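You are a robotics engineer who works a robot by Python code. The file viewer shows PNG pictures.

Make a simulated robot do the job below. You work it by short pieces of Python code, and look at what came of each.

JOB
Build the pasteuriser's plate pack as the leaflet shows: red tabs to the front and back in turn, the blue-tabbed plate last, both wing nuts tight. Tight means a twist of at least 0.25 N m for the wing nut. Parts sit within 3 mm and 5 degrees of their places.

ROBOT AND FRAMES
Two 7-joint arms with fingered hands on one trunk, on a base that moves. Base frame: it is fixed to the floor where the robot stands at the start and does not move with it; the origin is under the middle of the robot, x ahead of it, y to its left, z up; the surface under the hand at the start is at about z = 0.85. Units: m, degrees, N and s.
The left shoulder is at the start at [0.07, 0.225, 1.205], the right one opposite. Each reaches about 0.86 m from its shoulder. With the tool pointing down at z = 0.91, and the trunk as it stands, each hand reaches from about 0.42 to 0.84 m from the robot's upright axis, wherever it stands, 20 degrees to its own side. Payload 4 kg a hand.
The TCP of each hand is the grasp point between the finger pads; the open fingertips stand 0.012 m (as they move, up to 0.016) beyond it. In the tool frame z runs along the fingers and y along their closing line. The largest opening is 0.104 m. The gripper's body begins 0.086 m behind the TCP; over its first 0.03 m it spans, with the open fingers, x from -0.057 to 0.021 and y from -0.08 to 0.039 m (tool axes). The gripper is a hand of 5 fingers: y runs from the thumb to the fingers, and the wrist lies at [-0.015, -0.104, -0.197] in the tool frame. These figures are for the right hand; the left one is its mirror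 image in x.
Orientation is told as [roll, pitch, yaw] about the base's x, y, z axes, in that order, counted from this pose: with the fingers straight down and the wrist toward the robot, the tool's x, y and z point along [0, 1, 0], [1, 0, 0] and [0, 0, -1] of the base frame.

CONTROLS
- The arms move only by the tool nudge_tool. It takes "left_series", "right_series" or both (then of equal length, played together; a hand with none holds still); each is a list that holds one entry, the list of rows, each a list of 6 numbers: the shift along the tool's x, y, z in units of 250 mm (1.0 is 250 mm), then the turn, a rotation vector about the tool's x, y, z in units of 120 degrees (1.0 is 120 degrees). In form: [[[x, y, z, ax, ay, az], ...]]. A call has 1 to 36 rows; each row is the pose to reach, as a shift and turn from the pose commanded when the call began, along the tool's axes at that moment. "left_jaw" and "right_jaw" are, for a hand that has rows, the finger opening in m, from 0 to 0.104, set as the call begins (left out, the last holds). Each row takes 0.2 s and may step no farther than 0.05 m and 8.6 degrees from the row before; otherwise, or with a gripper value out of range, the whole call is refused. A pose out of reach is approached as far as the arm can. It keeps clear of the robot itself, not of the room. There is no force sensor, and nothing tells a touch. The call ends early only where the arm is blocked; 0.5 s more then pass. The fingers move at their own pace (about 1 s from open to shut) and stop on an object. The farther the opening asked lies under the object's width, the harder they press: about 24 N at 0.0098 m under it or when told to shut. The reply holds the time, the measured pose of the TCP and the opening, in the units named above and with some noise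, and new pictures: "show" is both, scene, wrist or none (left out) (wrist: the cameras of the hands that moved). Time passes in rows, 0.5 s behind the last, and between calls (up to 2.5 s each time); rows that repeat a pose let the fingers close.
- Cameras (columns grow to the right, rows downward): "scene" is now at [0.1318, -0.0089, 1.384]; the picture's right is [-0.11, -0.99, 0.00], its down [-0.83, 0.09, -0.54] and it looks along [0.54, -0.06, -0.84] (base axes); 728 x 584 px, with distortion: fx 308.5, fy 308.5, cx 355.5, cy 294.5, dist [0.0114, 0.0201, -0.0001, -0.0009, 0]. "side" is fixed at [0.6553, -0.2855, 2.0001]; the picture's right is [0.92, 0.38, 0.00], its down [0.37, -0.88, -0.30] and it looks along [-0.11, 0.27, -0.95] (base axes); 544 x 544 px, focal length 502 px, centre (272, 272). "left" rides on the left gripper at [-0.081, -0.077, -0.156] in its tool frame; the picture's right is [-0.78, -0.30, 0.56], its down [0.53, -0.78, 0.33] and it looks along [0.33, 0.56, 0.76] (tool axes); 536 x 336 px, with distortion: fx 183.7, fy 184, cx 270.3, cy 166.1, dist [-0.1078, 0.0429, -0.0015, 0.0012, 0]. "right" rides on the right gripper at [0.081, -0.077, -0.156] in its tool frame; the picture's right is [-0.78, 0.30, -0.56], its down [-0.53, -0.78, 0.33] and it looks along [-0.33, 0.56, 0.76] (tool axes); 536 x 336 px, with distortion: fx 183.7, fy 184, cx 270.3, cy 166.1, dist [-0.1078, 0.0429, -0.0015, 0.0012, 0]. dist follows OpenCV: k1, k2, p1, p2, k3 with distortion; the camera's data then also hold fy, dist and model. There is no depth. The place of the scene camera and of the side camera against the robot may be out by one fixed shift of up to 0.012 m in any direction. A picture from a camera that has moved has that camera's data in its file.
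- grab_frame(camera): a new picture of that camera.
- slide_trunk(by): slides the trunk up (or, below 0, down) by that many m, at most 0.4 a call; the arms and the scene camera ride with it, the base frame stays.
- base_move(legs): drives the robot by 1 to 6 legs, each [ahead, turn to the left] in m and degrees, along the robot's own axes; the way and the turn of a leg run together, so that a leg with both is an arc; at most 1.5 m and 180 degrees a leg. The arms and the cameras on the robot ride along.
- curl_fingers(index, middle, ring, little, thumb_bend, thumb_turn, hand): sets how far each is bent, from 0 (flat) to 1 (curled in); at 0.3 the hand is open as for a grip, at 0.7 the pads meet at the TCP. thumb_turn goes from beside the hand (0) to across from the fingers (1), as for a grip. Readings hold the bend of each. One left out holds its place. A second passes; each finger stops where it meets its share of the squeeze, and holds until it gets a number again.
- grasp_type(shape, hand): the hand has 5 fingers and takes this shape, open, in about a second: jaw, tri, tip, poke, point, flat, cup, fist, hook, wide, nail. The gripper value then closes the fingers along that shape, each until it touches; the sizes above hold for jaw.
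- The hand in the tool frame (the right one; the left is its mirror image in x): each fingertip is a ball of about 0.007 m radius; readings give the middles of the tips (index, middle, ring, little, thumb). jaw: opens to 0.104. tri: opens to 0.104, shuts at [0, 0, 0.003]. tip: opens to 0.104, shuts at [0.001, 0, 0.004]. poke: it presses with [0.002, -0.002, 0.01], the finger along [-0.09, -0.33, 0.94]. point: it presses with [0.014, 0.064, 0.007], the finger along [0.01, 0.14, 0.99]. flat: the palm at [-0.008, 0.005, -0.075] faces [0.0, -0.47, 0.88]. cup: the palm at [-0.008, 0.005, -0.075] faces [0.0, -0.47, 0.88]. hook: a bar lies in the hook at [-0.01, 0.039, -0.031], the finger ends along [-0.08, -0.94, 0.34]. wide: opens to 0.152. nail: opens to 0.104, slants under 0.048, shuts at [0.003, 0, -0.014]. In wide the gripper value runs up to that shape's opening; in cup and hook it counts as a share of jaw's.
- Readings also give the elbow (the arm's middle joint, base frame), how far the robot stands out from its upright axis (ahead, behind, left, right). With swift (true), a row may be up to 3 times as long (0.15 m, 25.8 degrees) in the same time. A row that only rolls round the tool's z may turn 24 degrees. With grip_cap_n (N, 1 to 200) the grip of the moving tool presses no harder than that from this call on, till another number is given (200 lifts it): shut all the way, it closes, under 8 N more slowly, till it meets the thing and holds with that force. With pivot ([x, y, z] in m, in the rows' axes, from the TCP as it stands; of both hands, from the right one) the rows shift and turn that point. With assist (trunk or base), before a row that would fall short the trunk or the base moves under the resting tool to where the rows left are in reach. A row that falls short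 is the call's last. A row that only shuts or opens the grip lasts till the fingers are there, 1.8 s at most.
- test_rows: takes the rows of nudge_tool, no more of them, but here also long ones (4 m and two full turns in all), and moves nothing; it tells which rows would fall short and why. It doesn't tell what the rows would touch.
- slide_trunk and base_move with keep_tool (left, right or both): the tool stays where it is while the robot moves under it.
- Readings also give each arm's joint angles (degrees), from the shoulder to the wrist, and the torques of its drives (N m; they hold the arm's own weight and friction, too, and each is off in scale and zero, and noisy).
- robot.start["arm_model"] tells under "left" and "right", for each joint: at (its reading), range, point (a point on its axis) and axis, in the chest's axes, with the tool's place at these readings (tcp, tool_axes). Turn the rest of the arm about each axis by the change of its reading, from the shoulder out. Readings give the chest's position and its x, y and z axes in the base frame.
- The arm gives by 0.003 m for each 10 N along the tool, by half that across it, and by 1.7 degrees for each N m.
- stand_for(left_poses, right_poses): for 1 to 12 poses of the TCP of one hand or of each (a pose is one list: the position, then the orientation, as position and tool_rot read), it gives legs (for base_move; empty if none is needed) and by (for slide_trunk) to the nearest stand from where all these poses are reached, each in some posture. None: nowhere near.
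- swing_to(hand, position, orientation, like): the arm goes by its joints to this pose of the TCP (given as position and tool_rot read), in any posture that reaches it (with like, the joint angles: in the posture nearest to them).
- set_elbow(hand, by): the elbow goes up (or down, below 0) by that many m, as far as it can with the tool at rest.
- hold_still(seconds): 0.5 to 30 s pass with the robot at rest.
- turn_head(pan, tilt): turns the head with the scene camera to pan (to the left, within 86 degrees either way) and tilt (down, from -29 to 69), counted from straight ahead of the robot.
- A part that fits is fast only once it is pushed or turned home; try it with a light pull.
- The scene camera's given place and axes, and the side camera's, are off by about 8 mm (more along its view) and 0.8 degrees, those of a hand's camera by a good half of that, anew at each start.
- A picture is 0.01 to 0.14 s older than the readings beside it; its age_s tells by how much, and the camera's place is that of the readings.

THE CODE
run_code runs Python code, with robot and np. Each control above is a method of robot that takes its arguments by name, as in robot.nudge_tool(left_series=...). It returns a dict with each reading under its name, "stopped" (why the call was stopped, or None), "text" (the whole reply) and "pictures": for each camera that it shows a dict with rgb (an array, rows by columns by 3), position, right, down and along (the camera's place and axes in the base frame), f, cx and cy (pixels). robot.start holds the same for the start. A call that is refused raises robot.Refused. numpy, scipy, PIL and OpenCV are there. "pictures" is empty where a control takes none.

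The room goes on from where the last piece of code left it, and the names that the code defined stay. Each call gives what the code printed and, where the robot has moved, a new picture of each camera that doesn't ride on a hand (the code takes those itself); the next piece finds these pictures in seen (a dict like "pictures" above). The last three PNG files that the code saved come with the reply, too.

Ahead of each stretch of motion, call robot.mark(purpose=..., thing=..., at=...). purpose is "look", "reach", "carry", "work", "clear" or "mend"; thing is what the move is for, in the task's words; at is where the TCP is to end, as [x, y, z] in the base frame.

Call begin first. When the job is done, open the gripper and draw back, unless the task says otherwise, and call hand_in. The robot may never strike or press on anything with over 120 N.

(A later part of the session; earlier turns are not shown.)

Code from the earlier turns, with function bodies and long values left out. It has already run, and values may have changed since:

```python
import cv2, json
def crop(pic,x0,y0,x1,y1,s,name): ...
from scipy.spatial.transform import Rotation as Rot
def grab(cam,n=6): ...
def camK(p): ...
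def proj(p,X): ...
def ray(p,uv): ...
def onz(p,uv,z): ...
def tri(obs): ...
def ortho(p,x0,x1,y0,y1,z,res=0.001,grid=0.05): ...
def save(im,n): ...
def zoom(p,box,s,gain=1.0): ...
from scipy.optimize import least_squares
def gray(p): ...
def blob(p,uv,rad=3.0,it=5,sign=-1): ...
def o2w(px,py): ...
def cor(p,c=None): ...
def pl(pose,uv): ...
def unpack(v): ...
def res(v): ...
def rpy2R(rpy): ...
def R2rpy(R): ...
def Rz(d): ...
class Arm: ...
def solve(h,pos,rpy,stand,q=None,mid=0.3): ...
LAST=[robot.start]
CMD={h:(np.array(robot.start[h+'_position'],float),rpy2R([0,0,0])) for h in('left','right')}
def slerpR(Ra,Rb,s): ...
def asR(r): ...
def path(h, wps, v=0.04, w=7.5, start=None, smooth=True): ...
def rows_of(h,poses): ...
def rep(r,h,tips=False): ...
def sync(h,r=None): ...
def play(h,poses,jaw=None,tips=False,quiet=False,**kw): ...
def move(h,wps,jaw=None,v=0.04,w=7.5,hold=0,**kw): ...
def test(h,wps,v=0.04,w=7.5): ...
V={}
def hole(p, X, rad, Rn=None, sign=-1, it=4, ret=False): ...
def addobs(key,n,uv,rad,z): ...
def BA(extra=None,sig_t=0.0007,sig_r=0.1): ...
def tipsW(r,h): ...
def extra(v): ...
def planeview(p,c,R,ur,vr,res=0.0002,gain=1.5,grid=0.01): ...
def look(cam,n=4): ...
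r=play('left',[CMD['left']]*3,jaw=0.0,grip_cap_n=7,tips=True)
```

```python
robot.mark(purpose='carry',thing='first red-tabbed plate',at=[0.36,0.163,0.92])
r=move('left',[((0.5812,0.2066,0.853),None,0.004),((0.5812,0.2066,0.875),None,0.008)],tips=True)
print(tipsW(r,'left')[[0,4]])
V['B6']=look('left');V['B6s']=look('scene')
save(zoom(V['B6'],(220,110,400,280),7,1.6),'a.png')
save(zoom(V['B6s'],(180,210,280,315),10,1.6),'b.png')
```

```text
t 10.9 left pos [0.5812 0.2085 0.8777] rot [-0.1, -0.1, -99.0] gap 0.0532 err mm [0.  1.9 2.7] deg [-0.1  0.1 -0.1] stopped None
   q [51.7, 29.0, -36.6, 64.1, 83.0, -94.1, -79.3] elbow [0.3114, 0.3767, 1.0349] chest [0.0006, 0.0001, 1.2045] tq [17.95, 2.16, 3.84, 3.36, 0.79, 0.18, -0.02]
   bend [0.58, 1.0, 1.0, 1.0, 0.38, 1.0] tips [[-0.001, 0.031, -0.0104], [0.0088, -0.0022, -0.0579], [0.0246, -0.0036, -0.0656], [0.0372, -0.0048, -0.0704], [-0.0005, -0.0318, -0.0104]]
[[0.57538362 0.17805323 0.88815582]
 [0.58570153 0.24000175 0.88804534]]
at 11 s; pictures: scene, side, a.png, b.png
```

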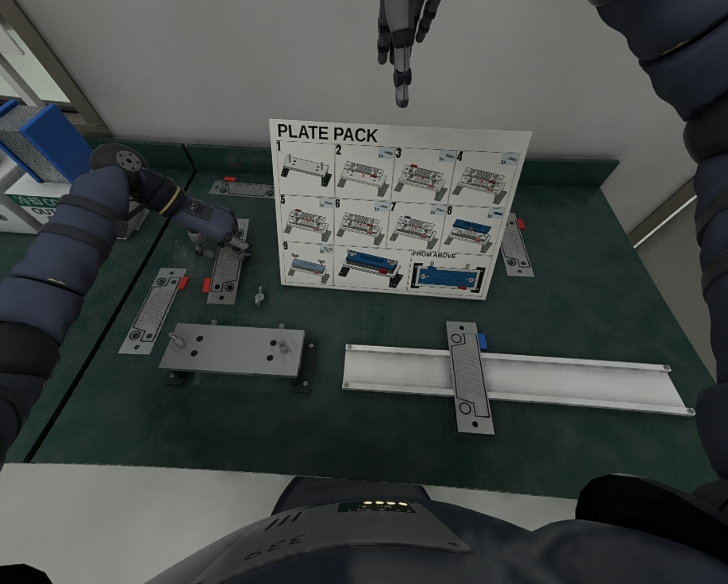

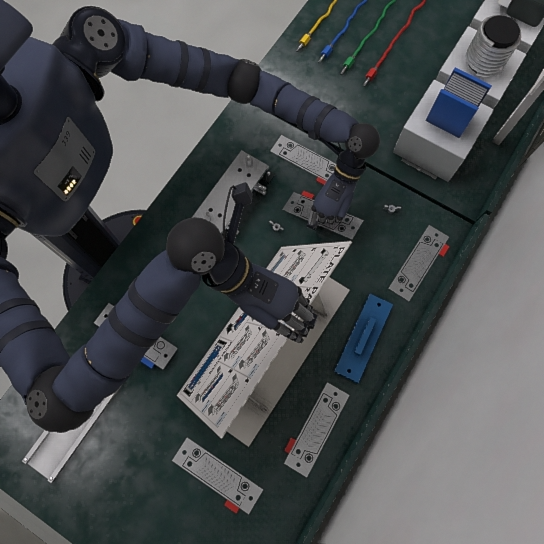

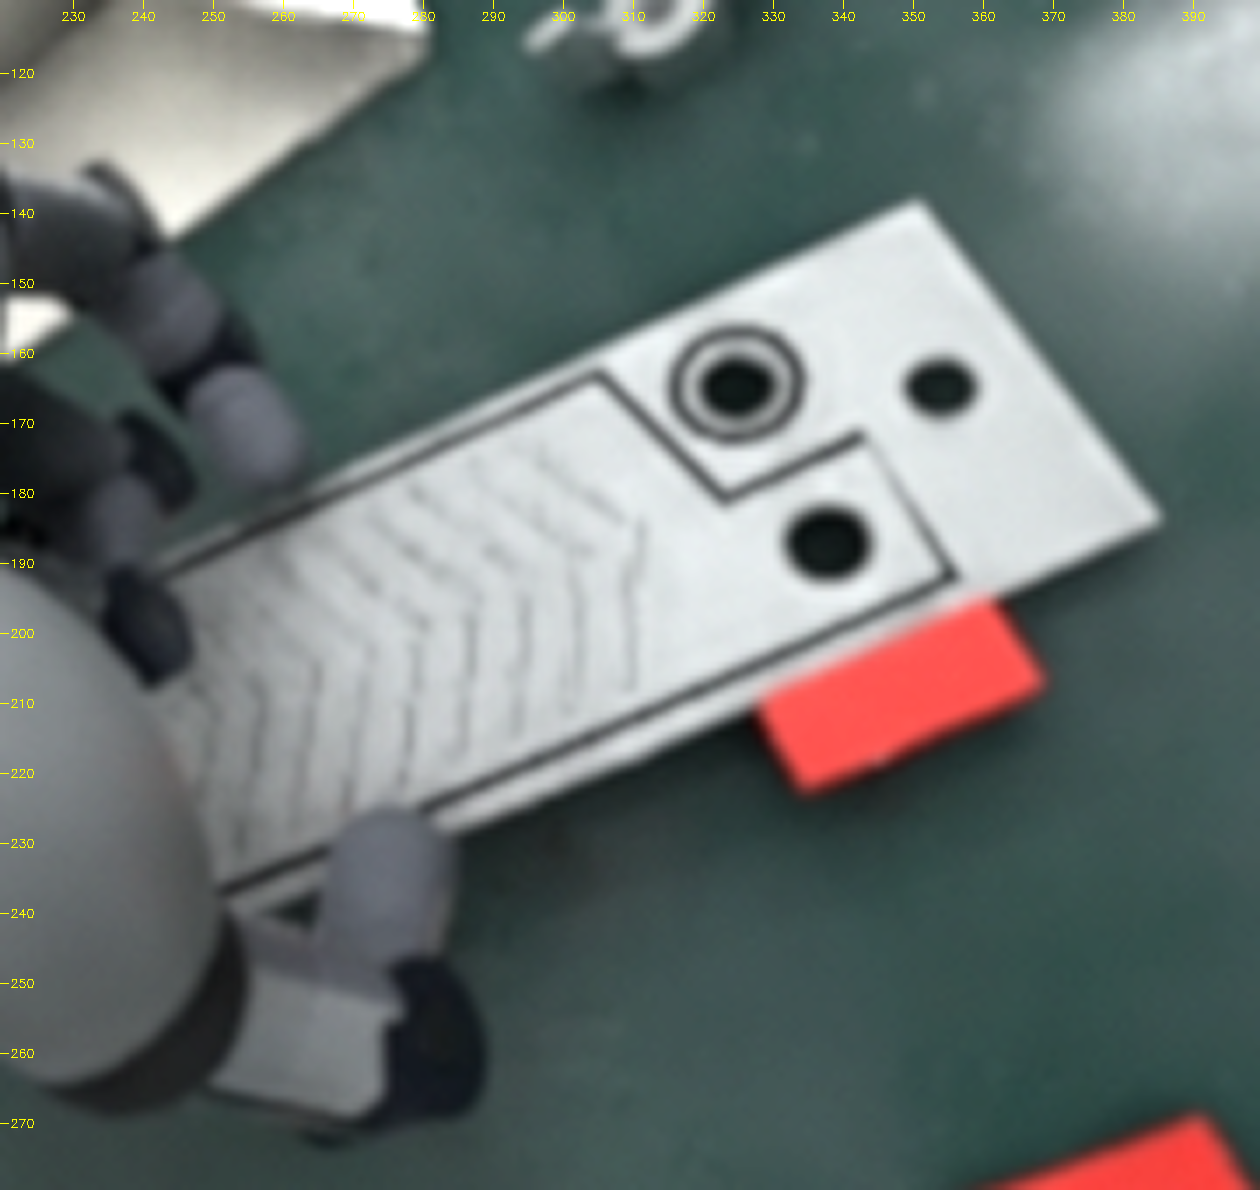

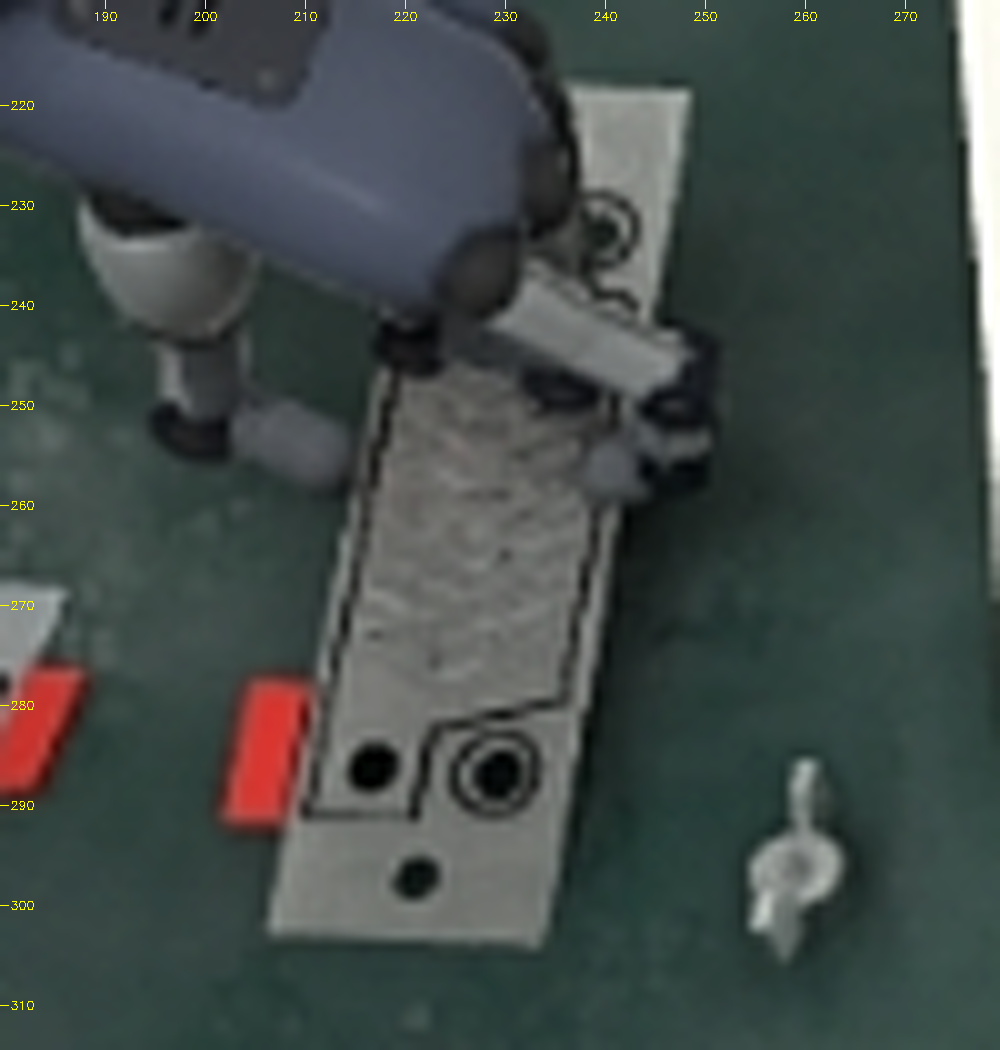

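```python
from scipy.ndimage import map_coordinates, gaussian_filter1d
def plate_model():
    M=[]  # (point, normal, kind) kind 0 dark line, 1 outline edge (bright inside), 2 hole edge
    def seg(a,b,kind,z,st=0.003,m=0.002):
        a=np.array(a)/1000;b=np.array(b)/1000;L=np.linalg.norm(b-a);d=(b-a)/L;n=np.array([d[1],-d[0]])
        for s in np.linspace(m,L-m,max(2,int(L/st))): M.append((np.r_[a+d*s,z],np.r_[n,0],kind))
    g=[(-73,-24),(73,-24),(73,-2),(53,-2),(46,24),(-46,24),(-53,-2),(-73,-2),(-73,-24)]
    for i,(a,b) in enumerate(zip(g,g[1:])):
        if i not in(1,7): seg(a,b,0,0.0006)
    for u in(-.062,.062):
        for t in np.linspace(0,2*np.pi,16,endpoint=False):
            n=np.array([np.cos(t),np.sin(t),0]);M.append((np.array([u,.013,0.0006])+.0085*n,n,0))
    for a,b in [((-98,-28),(44,-28)),((77,-28),(98,-28)),((98,-28),(98,28)),((98,28),(-98,28)),((-98,28),(-98,-28))]: seg(a,b,1,0.0,0.004)
    for u in(-.085,.085):
        for t in np.linspace(0,2*np.pi,12,endpoint=False):
            n=np.array([np.cos(t),np.sin(t),0]);M.append((np.array([u,0,0])+.0046*n,-n,2))
    return np.array([m[0] for m in M]),np.array([m[1] for m in M]),np.array([m[2] for m in M])
PM=plate_model()
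def measure(p,c,R,M,rng,kinds):
    q=cor(p);g=gray(p);Pm,Nm,Km=M
    X=c+Pm@R.T;N=Nm@R.T;Tn=np.cross(R[:,2],N)
    u=proj(q,X);tn=proj(q,X+Tn*1e-3)-u;tn/=np.linalg.norm(tn,axis=1,keepdims=True);n=np.c_[-tn[:,1],tn[:,0]]
    n*=np.sign(((proj(q,X+N*1e-3)-u)*n).sum(1))[:,None]
    ss=np.arange(-rng-3,rng+3.01,0.1)
    pr=np.mean([map_coordinates(g,[u[:,1,None]+n[:,1,None]*ss+tn[:,1,None]*k,u[:,0,None]+n[:,0,None]*ss+tn[:,0,None]*k],order=3,mode='nearest') for k in(-.6,.6)],0)
    d1=gaussian_filter1d(pr,4,axis=1,order=1)*10;d2=gaussian_filter1d(pr,5,axis=1,order=2)*100
    out=[];inn=np.abs(ss)<=rng;H,W=g.shape
    front=((X-q['position'])@np.array(q['along']))>0.03
    for i in range(len(X)):
        if Km[i] not in kinds or not front[i] or not(3<u[i,0]<W-4 and 3<u[i,1]<H-4): continue
        sc=(d2[i] if Km[i]==0 else -d1[i])*inn;j=sc.argmax()
        if sc[j]<(10 if Km[i]==0 else 9) or abs(ss[j])>rng-0.15: continue
        if Km[i]==0 and min(pr[i,j-15],pr[i,j+15])<pr[i,j]+5: continue
        out.append((i,u[i]+n[i]*ss[j],n[i]))
    return out
def fitplate(pics,c,R,M=None,rngs=(4,3,2,1.5,1.2),kinds=(0,1,2),flat=False,fixz=False,draw=None,mask=None,quiet=False):
    M=M or PM;c=np.array(c,float);R=np.array(R)
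    for rng in rngs:
        ms=[[m for m in measure(p,c,R,M,rng,kinds) if mask is None or mask(p,M[0][m[0]],m[1])] for p in pics]
        D=[(cor(p),M[0][[m[0] for m in mm]],np.array([m[1] for m in mm]),np.array([m[2] for m in mm])) for p,mm in zip(pics,ms) if mm]
        def f(v):
            R2=Rot.from_rotvec(v[3:6]).as_matrix()@R;r=[]
            for k,(q,X,u,n) in enumerate(D):
                r.append(((proj(q,c+v[:3]+X@R2.T)-u)*n).sum(1))
            if flat: r.append(R2[:2,2]*1e4)
            if fixz: r.append([v[2]*1e5])
            return np.concatenate(r)
        s=least_squares(f,np.zeros(6),loss='cauchy',f_scale=max(0.25,rng/6),x_scale=[1e-3]*3+[1e-2]*3)
        c=c+s.x[:3];R=Rot.from_rotvec(s.x[3:6]).as_matrix()@R
    if not quiet: print('fit n',[len(m) for m in ms],'med px %.2f'%np.median(np.abs(s.fun)),'c',c.round(4),'heading %.2f'%np.degrees(np.arctan2(R[1,0],R[0,0])),'u-slope %.2f v-slope %.2f'%tuple(np.degrees(np.arcsin(R[2,:2]))))
    if draw:
        for k,p in enumerate(pics):
            u=proj(cor(p),c+M[0]@R.T);H,W=p['rgb'].shape[:2]
            x0,y0=np.maximum(u.min(0)-15,0).astype(int);x1,y1=np.minimum(u.max(0)+15,[W,H]).astype(int);sc=max(2,int(1000/max(x1-x0,y1-y0)))
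            im=zoom(p,(x0,y0,x1,y1),sc,1.4)
            for a in u: cv2.circle(im,tuple(((a-[x0,y0]+.5)*sc).astype(int).tolist()),1,(0,255,0),-1)
            save(im,'%s%d.png'%(draw,k))
    return c,R
MOUNT={}
for h,sg in(('left',-1),('right',1)):
    pp=robot.start['pictures'][h];K,d,Rc,pos=camK(pp);Rt=rpy2R(robot.start[h+'_tool_rot']);pt=np.array(robot.start[h+'_position'])
    print(h,Rt.T@(pos-pt),(Rc@Rt).round(4))
    MOUNT[h]=(Rt.T@(pos-pt),Rc@Rt)
def toolpose(p):
    K,d,Rc,pos=camK(p);t,Rm=MOUNT[p['name']];Rt=Rc.T@Rm;return pos-Rt@t,Rt
print(toolpose(V['B6'])[0],R2rpy(toolpose(V['B6'])[1]),r['left_position'])
c5,R5=fitplate([V['B5']],[0.5814,0.2073,0.85],Rz(171.1))
fitplate([V['B5s']],[0.5814,0.2073,0.85],Rz(171.1),rngs=(2,1.5,1))
fitplate([V['B2']],[0.5814,0.2073,0.85],Rz(171.1));fitplate([V['B1']],[0.5814,0.2073,0.85],Rz(171.1))
c6,R6=fitplate([V['B6']],[0.578,0.2085,0.879],Rz(171.1)@Rot.from_euler('y',15,degrees=True).as_matrix(),draw='f')
for k,c_,R_ in(('B5',c5,R5),('B6',c6,R6)):
    pt,Rt=toolpose(V[k]);print(k,'plate centre in tool',(Rt.T@(c_-pt)).round(4))
```

```text
left [-0.08036409 -0.07794038 -0.1568    ] [[-0.7761 -0.2976  0.556 ]
 [ 0.5356 -0.7765  0.332 ]
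 [ 0.3329  0.5554  0.762 ]]
right [ 0.08193144 -0.0764     -0.15394323] [[-0.7778  0.2952 -0.5549]
 [-0.5333 -0.7771  0.3342]
 [-0.3325  0.5558  0.7619]]
[0.5805447  0.20611513 0.87384679] [ 4.10937109e-02 -2.11743989e-01 -9.90368158e+01] [0.5812, 0.2085, 0.8777]
fit n [168] med px 0.10 c [0.5799 0.2073 0.8488] heading 171.16 u-slope -0.19 v-slope 0.54
fit n [192] med px 0.10 c [0.5774 0.2066 0.8522] heading 171.36 u-slope 0.14 v-slope 0.16
fit n [171] med px 0.10 c [0.5806 0.2073 0.8489] heading 171.12 u-slope -0.22 v-slope 0.29
fit n [276] med px 0.10 c [0.5816 0.207  0.8486] heading 171.13 u-slope -0.29 v-slope 0.40
fit n [168] med px 0.10 c [0.5812 0.2068 0.874 ] heading 171.06 u-slope -15.73 v-slope -0.02
B5 plate centre in tool [ 0.0004 -0.0018 -0.0026]
B6 plate centre in tool [ 0.0006 -0.0008 -0.0001]
at 11 s; pictures: f0.png
```

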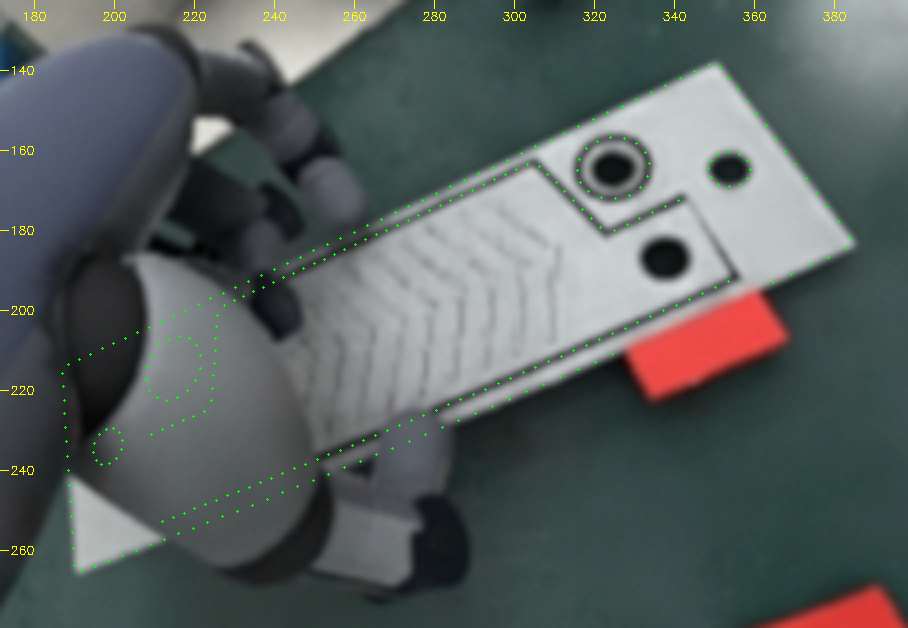

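```python
for h,sg in(('left',-1),('right',1)):
    MOUNT[h]=(np.array([sg*0.081,-0.077,-0.156]),MOUNT[h][1])
for k,cmd in(('B0',(0.653,0.207,0.905)),('B2',(0.5812,0.2064,0.858)),('B6',(0.5812,0.2066,0.875))):
    pt,Rt=toolpose(V[k]);print(k,((pt-cmd)*1000).round(1),R2rpy(Rt).round(2))
robot.mark(purpose='mend',thing='first red-tabbed plate, tilted in the pinch',at=[0.581,0.207,0.875])
r=robot.curl_fingers(ring=0.75,hand='left');LAST[0]=r;rep(r,'left',True)
V['B7']=look('left');V['B7s']=look('scene')
save(zoom(V['B7'],(180,110,400,280),6,1.6),'a.png')
save(zoom(V['B7s'],(180,210,280,315),10,1.6),'b.png')
```

```text
B0 [-0.3  0.5  1.7] [ -0.16   0.1  -98.46]
B2 [-0.5  0.5 -0.2] [ 2.00e-02 -1.50e-01 -9.89e+01]
B6 [ 0.1  0.3 -0.4] [ 4.000e-02 -2.100e-01 -9.904e+01]
t 11.8 left pos [0.5812 0.2085 0.8775] rot [-0.1, -0.1, -99.0] gap 0.0478 err mm [0.  1.9 2.5] deg [-0.1  0.1 -0.1] stopped None
   q [51.7, 29.0, -36.6, 64.0, 83.0, -94.1, -79.3] elbow [0.3123, 0.3735, 1.0375] chest [0.0006, 0.0001, 1.2045] tq [17.44, 1.8, 4.43, 3.37, 0.76, 0.21, -0.08]
   bend [0.58, 1.0, 0.99, 1.0, 0.38, 1.0] tips [[-0.001, 0.031, -0.0104], [0.0088, -0.0022, -0.0579], [0.0246, -0.0059, -0.0611], [0.0372, -0.0048, -0.0704], [-0.0005, -0.0318, -0.0104]]
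at 12 s; pictures: scene, side, a.png, b.png
```

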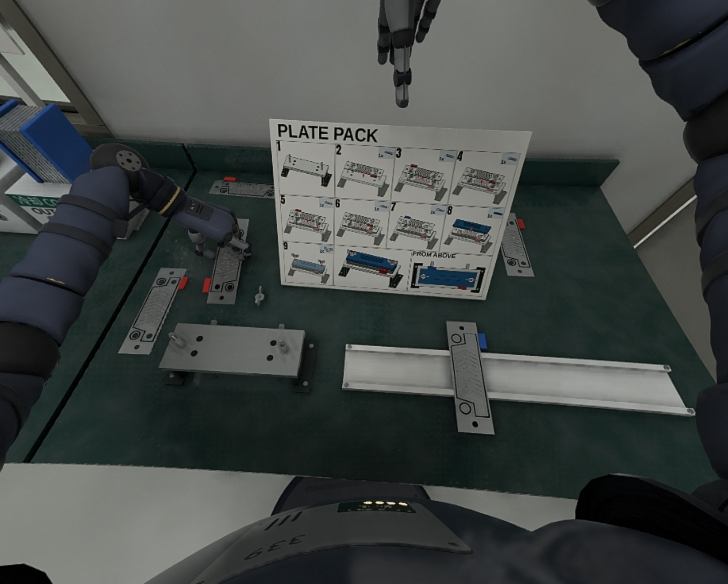

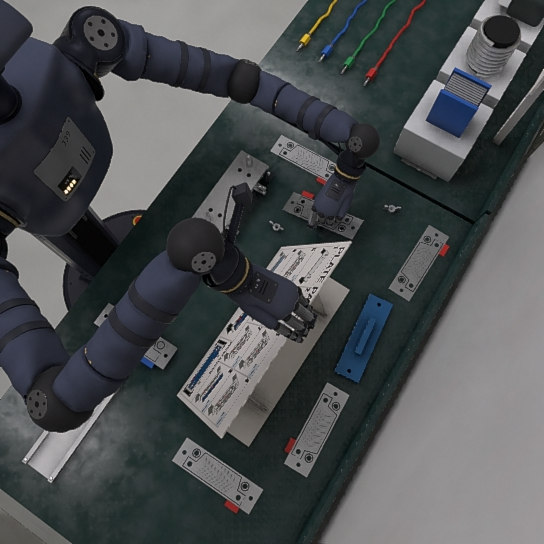

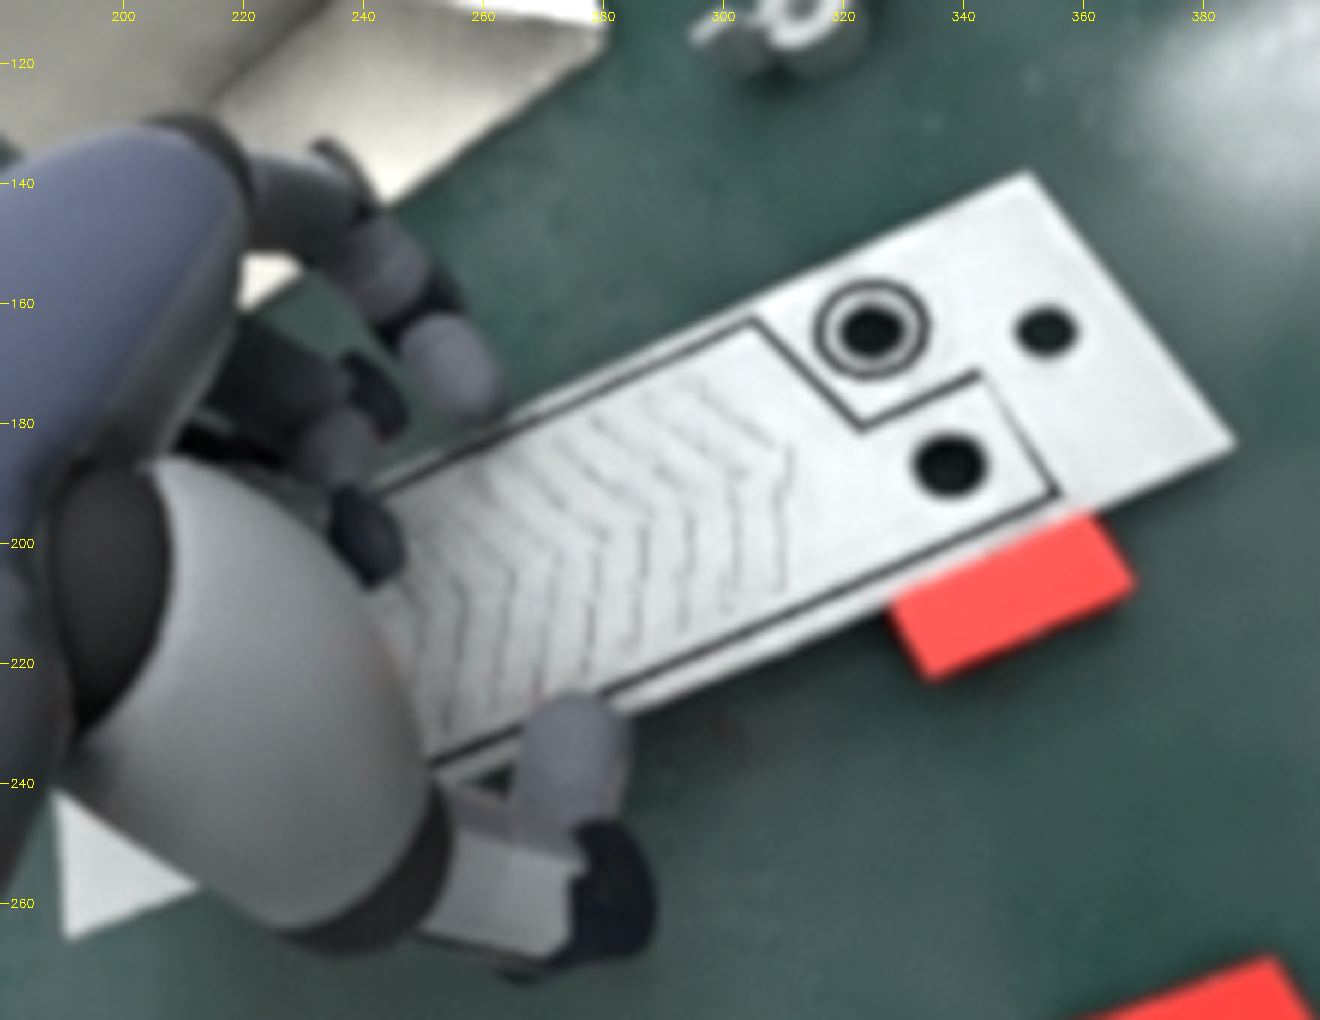

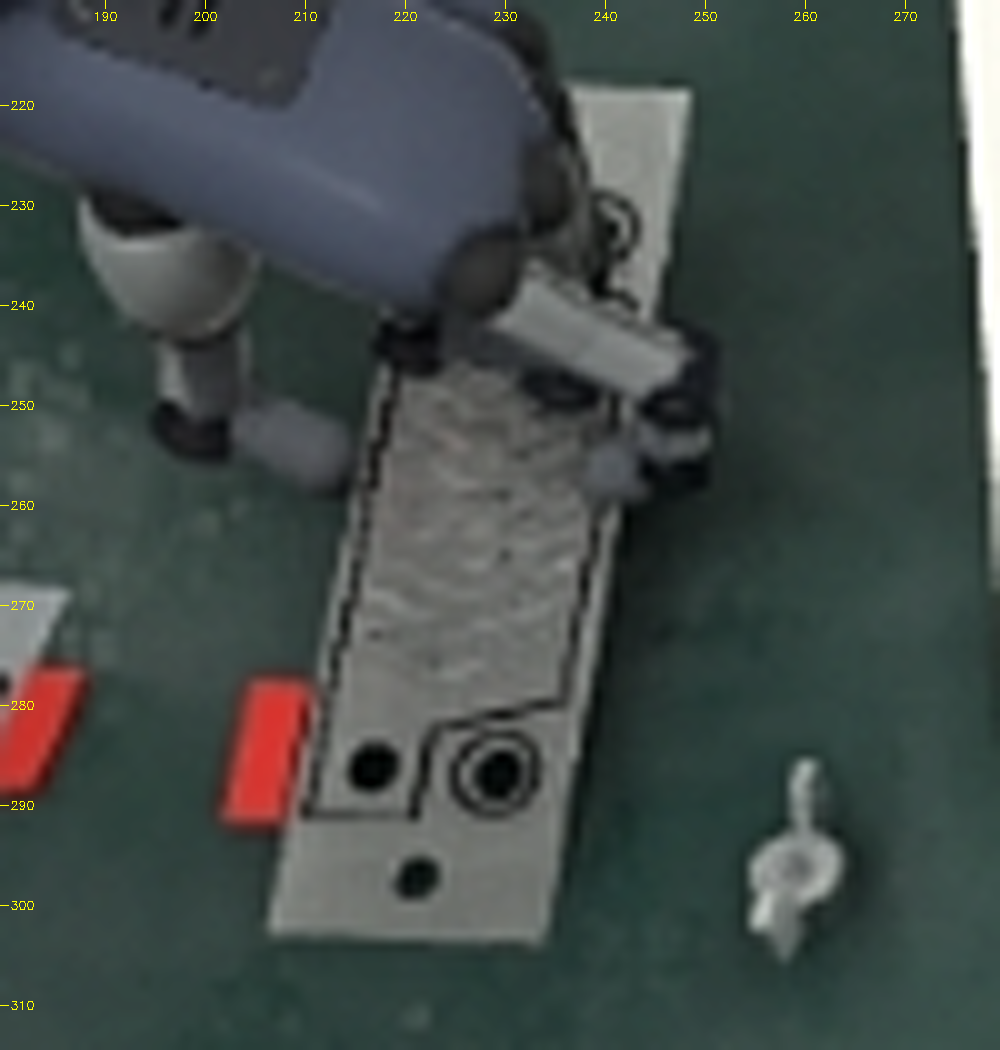

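```python
print(r['text'][:300])
r=robot.hold_still(seconds=0.5);LAST[0]=r;rep(r,'left',True)
```

```text
time: 11.8
left_position: [0.5812, 0.2085, 0.8775]
left_tool_rot: [-0.1, -0.1, -99.0]
left_finger_gap: 0.0478
left_shape: fingers
left_bend: [0.58, 1.0, 0.99, 1.0, 0.38, 1.0]
left_fingertips: [[-0.001, 0.031, -0.0104], [0.0088, -0.0022, -0.0579], [0.0246, -0.0059, -0.0611], [0.0372, -0.0048, -0.0704
t 12.3 left pos [0.5812 0.2084 0.8775] rot [-0.1, -0.1, -99.0] gap 0.0478 err mm [0.  1.8 2.5] deg [-0.1  0.1 -0.1] stopped None
   q [51.7, 29.0, -36.6, 64.0, 83.0, -94.1, -79.3] elbow [0.3123, 0.3735, 1.0375] chest [0.0006, 0.0001, 1.2045] tq [17.64, 1.66, 4.07, 3.7, 0.72, 0.23, -0.02]
   bend [0.58, 1.0, 0.98, 1.0, 0.38, 1.0] tips [[-0.001, 0.031, -0.0104], [0.0088, -0.0022, -0.0579], [0.0251, -0.005, -0.0602], [0.0372, -0.0048, -0.0704], [-0.0005, -0.0318, -0.0104]]
at 12 s; pictures: scene, side
```

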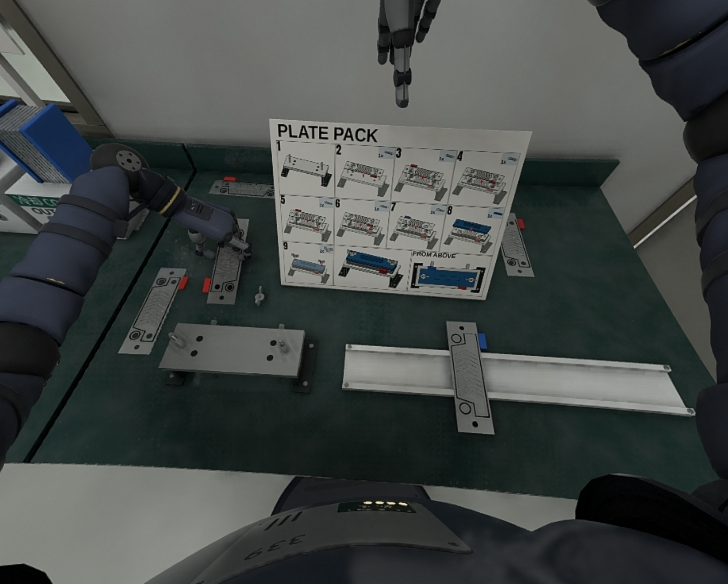

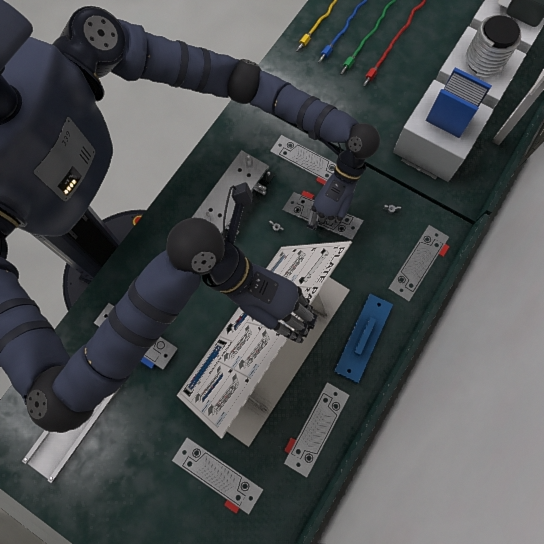

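```python
r=play('left',[CMD['left']]*2,grip_cap_n=14,tips=True);print(r['left_shape'])
V['B7']=look('left')
c6,R6=fitplate([V['B7']],c6,R6)
```

```text
t 13.1 left pos [0.5812 0.2084 0.8774] rot [-0.1, -0.1, -99.0] gap 0.0478 err mm [0.  1.8 2.4] deg [-0.1  0.1 -0.1] stopped None
   q [51.7, 29.0, -36.6, 64.0, 83.0, -94.1, -79.3] elbow [0.3123, 0.3735, 1.0375] chest [0.0006, 0.0001, 1.2045] tq [17.58, 2.38, 3.97, 3.67, 0.74, 0.2, -0.02]
   bend [0.58, 1.0, 0.93, 1.0, 0.38, 1.0] tips [[-0.001, 0.031, -0.0104], [0.0088, -0.0022, -0.0579], [0.0248, -0.0047, -0.0533], [0.0372, -0.0048, -0.0704], [-0.0005, -0.0318, -0.0104]]
fingers
fit n [166] med px 0.10 c [0.5813 0.2067 0.8736] heading 171.04 u-slope -15.56 v-slope -0.01
at 13 s; pictures: scene, side
```

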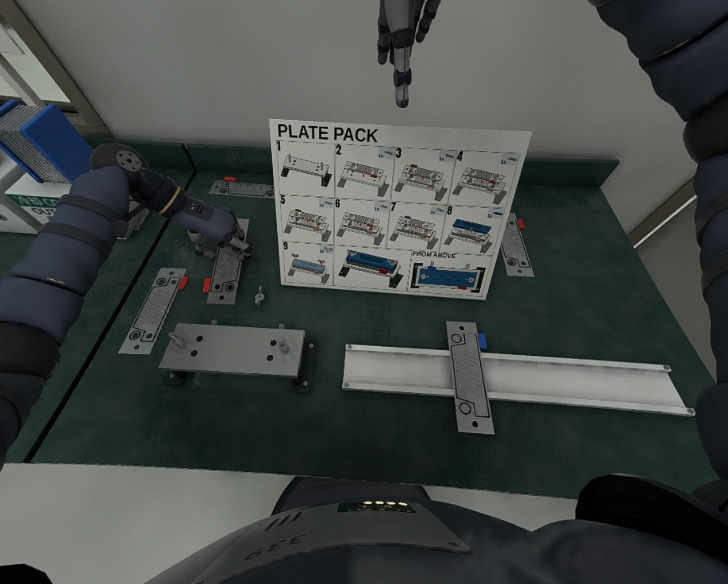

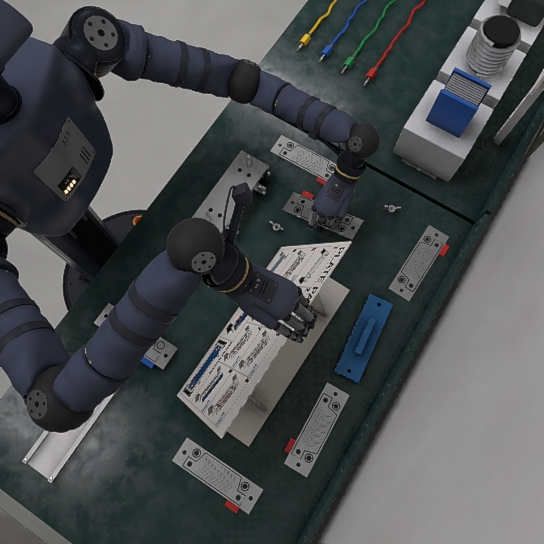

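```python
r=robot.hold_still(seconds=3);LAST[0]=r;rep(r,'left',True)
V['B8']=look('left');V['B8s']=look('scene')
save(zoom(V['B8'],(180,110,400,280),6,1.6),'a.png')
save(zoom(V['B8s'],(180,210,280,315),10,1.6),'b.png')
def fitscan(pics,c,R,axis,angs,**kw):
    best=None
    for a in angs:
        Ra=Rot.from_rotvec(np.radians(a)*np.array(axis)).as_matrix()@R
        n=sum(len(measure(p,c,Ra,kw.get('M') or PM,1.5,(0,1))) for p in pics)
        if best is None or n>best[0]: best=(n,Ra)
    return fitplate(pics,c,best[1],**kw)
c8,R8=fitscan([V['B8']],c6,R6,R6[:,1],range(-30,10,1))
```

```text
t 16.1 left pos [0.5812 0.2085 0.8774] rot [-0.1, -0.1, -99.0] gap 0.0478 err mm [0.  1.9 2.4] deg [-0.1  0.1 -0.1] stopped None
   q [51.7, 29.0, -36.6, 64.0, 83.0, -94.1, -79.3] elbow [0.3123, 0.3735, 1.0375] chest [0.0006, 0.0001, 1.2045] tq [17.78, 2.02, 3.85, 3.29, 0.77, 0.19, -0.03]
   bend [0.58, 1.0, 0.92, 1.0, 0.38, 1.0] tips [[-0.001, 0.031, -0.0104], [0.0088, -0.0022, -0.0579], [0.0243, -0.0057, -0.0511], [0.0372, -0.0048, -0.0704], [-0.0005, -0.0318, -0.0104]]
fit n [166] med px 0.10 c [0.5814 0.2067 0.8737] heading 171.03 u-slope -15.54 v-slope -0.01
at 16 s; pictures: scene, side, a.png, b.png
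```

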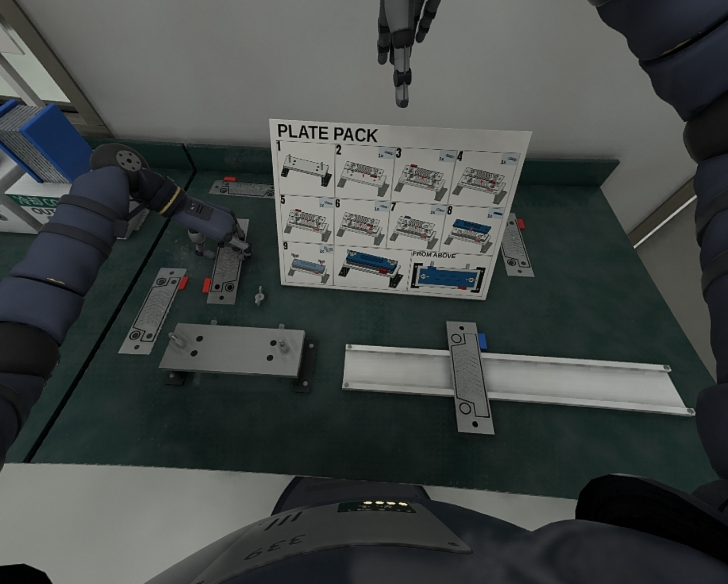

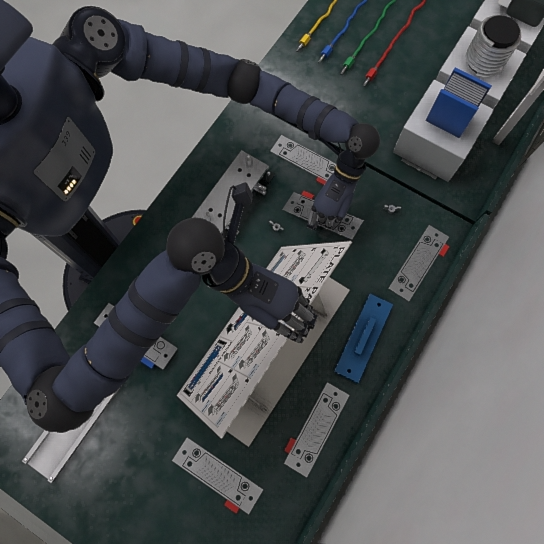

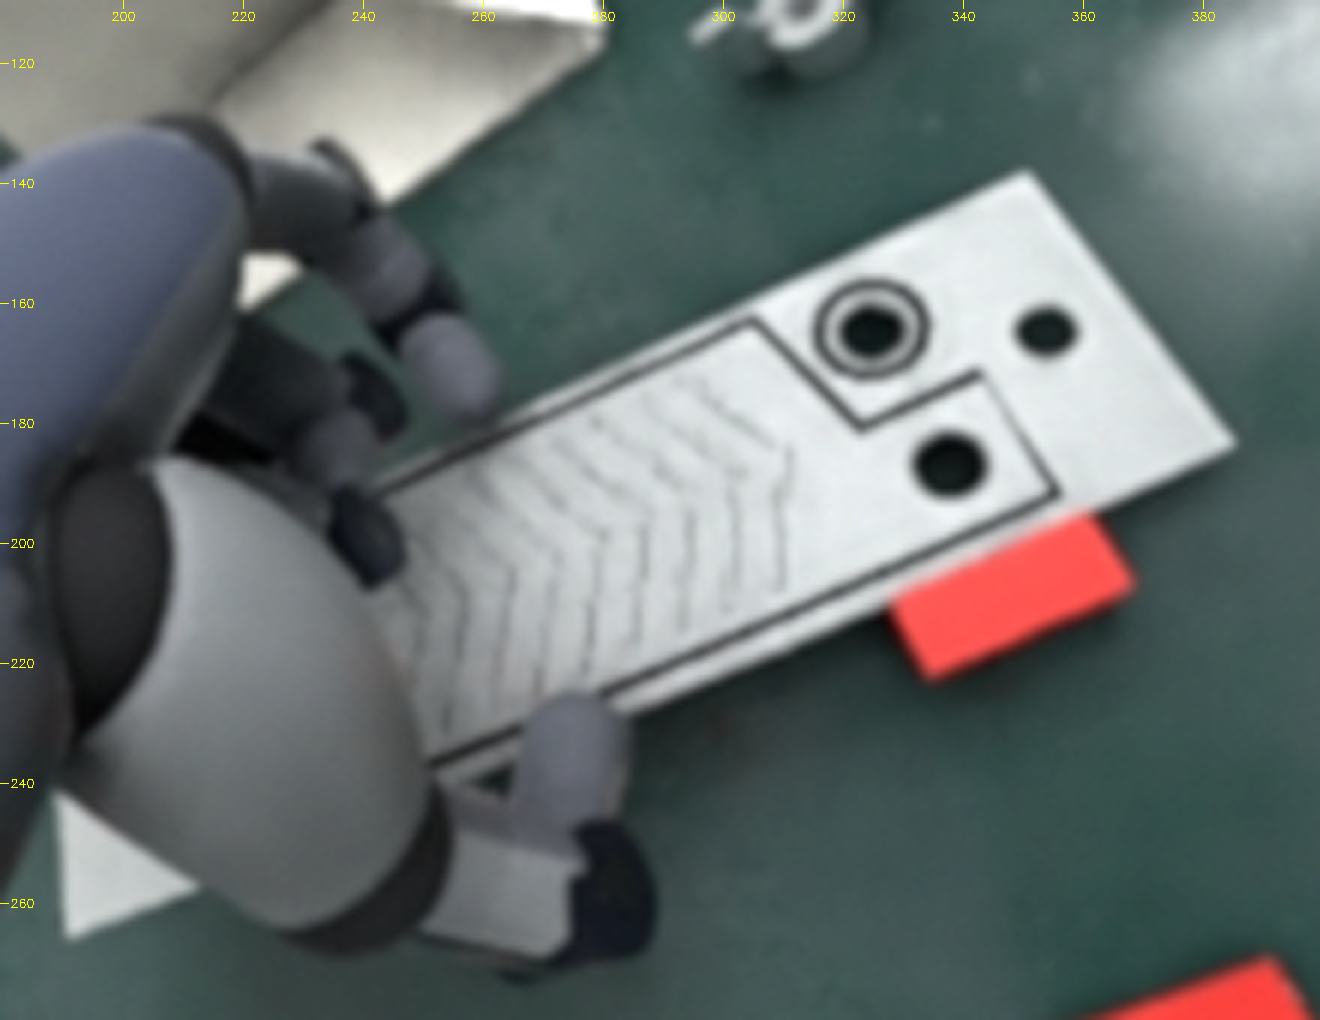

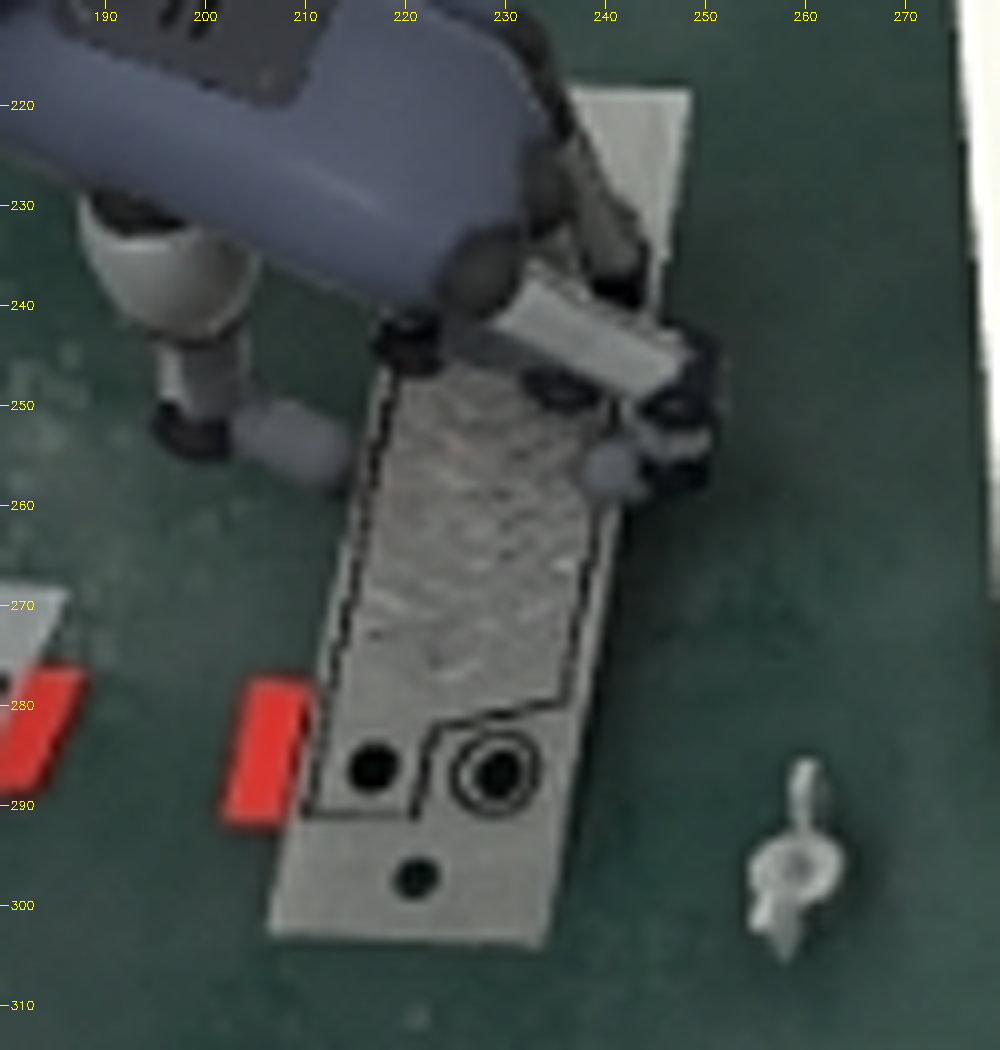

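```python
r=robot.curl_fingers(middle=0.86,ring=0.76,little=0.72,hand='left');LAST[0]=r;rep(r,'left',True)
V['B8']=look('left');V['B8s']=look('scene')
save(zoom(V['B8'],(180,110,400,280),6,1.6),'a.png')
c8,R8=fitscan([V['B8']],c6,R6,R6[:,1],range(-30,10,1))
```

```text
t 17.1 left pos [0.5812 0.2084 0.8774] rot [-0.1, -0.1, -99.0] gap 0.0478 err mm [0.  1.8 2.4] deg [-0.1  0.1 -0.1] stopped None
   q [51.7, 29.0, -36.6, 64.0, 83.0, -94.1, -79.3] elbow [0.3123, 0.3735, 1.0375] chest [0.0006, 0.0001, 1.2045] tq [17.52, 2.06, 4.08, 3.68, 0.73, 0.2, -0.04]
   bend [0.58, 0.95, 0.9, 0.96, 0.38, 1.0] tips [[-0.001, 0.031, -0.0104], [0.009, -0.0056, -0.051], [0.0249, -0.0067, -0.0466], [0.0364, -0.0052, -0.0614], [-0.0005, -0.0318, -0.0104]]
fit n [164] med px 0.10 c [0.5813 0.2067 0.8736] heading 171.02 u-slope -15.53 v-slope -0.03
at 17 s; pictures: scene, side, a.png
```

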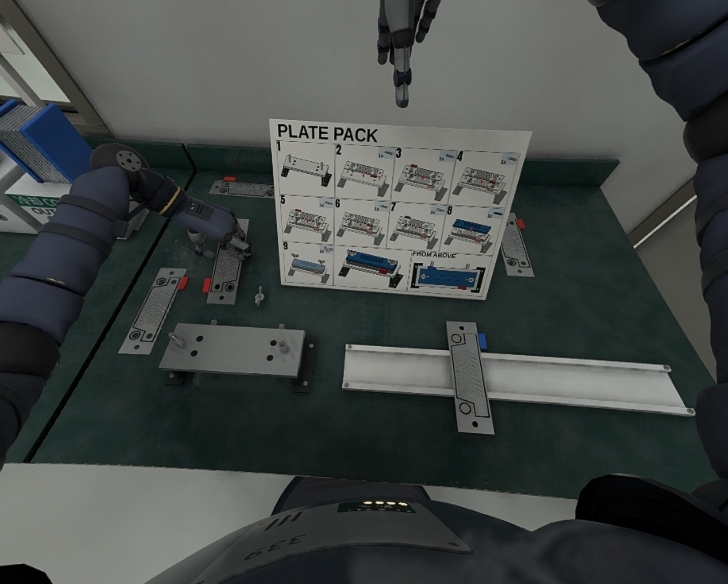

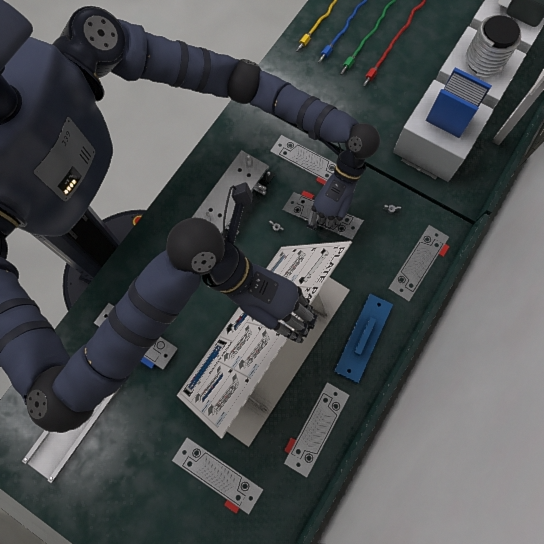

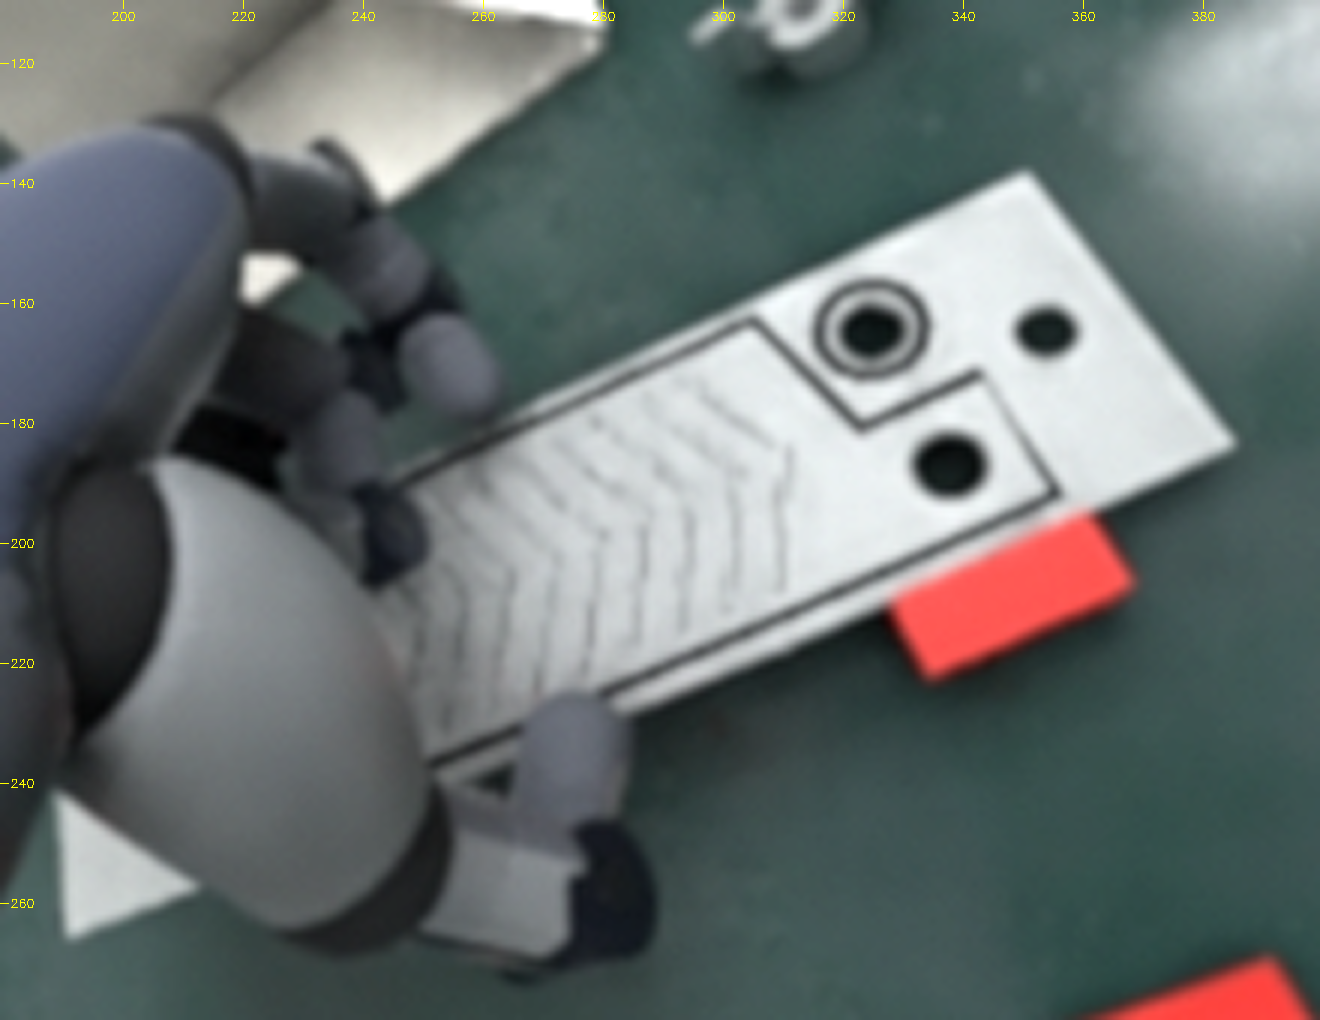

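```python
for i in range(2):
    r=robot.hold_still(seconds=1);LAST[0]=r;print(r['time'],r['left_bend'],r['left_fingertips'][1:4])
```

```text
18.1 [0.58, 0.95, 0.89, 0.95, 0.38, 1.0] [[0.0096, -0.0048, -0.0501], [0.0253, -0.0075, -0.0451], [0.0362, -0.0054, -0.0606]]
19.1 [0.58, 0.95, 0.89, 0.95, 0.38, 1.0] [[0.0096, -0.0048, -0.0501], [0.0253, -0.0075, -0.0451], [0.0362, -0.0054, -0.0606]]
at 19 s; pictures: scene, side
```

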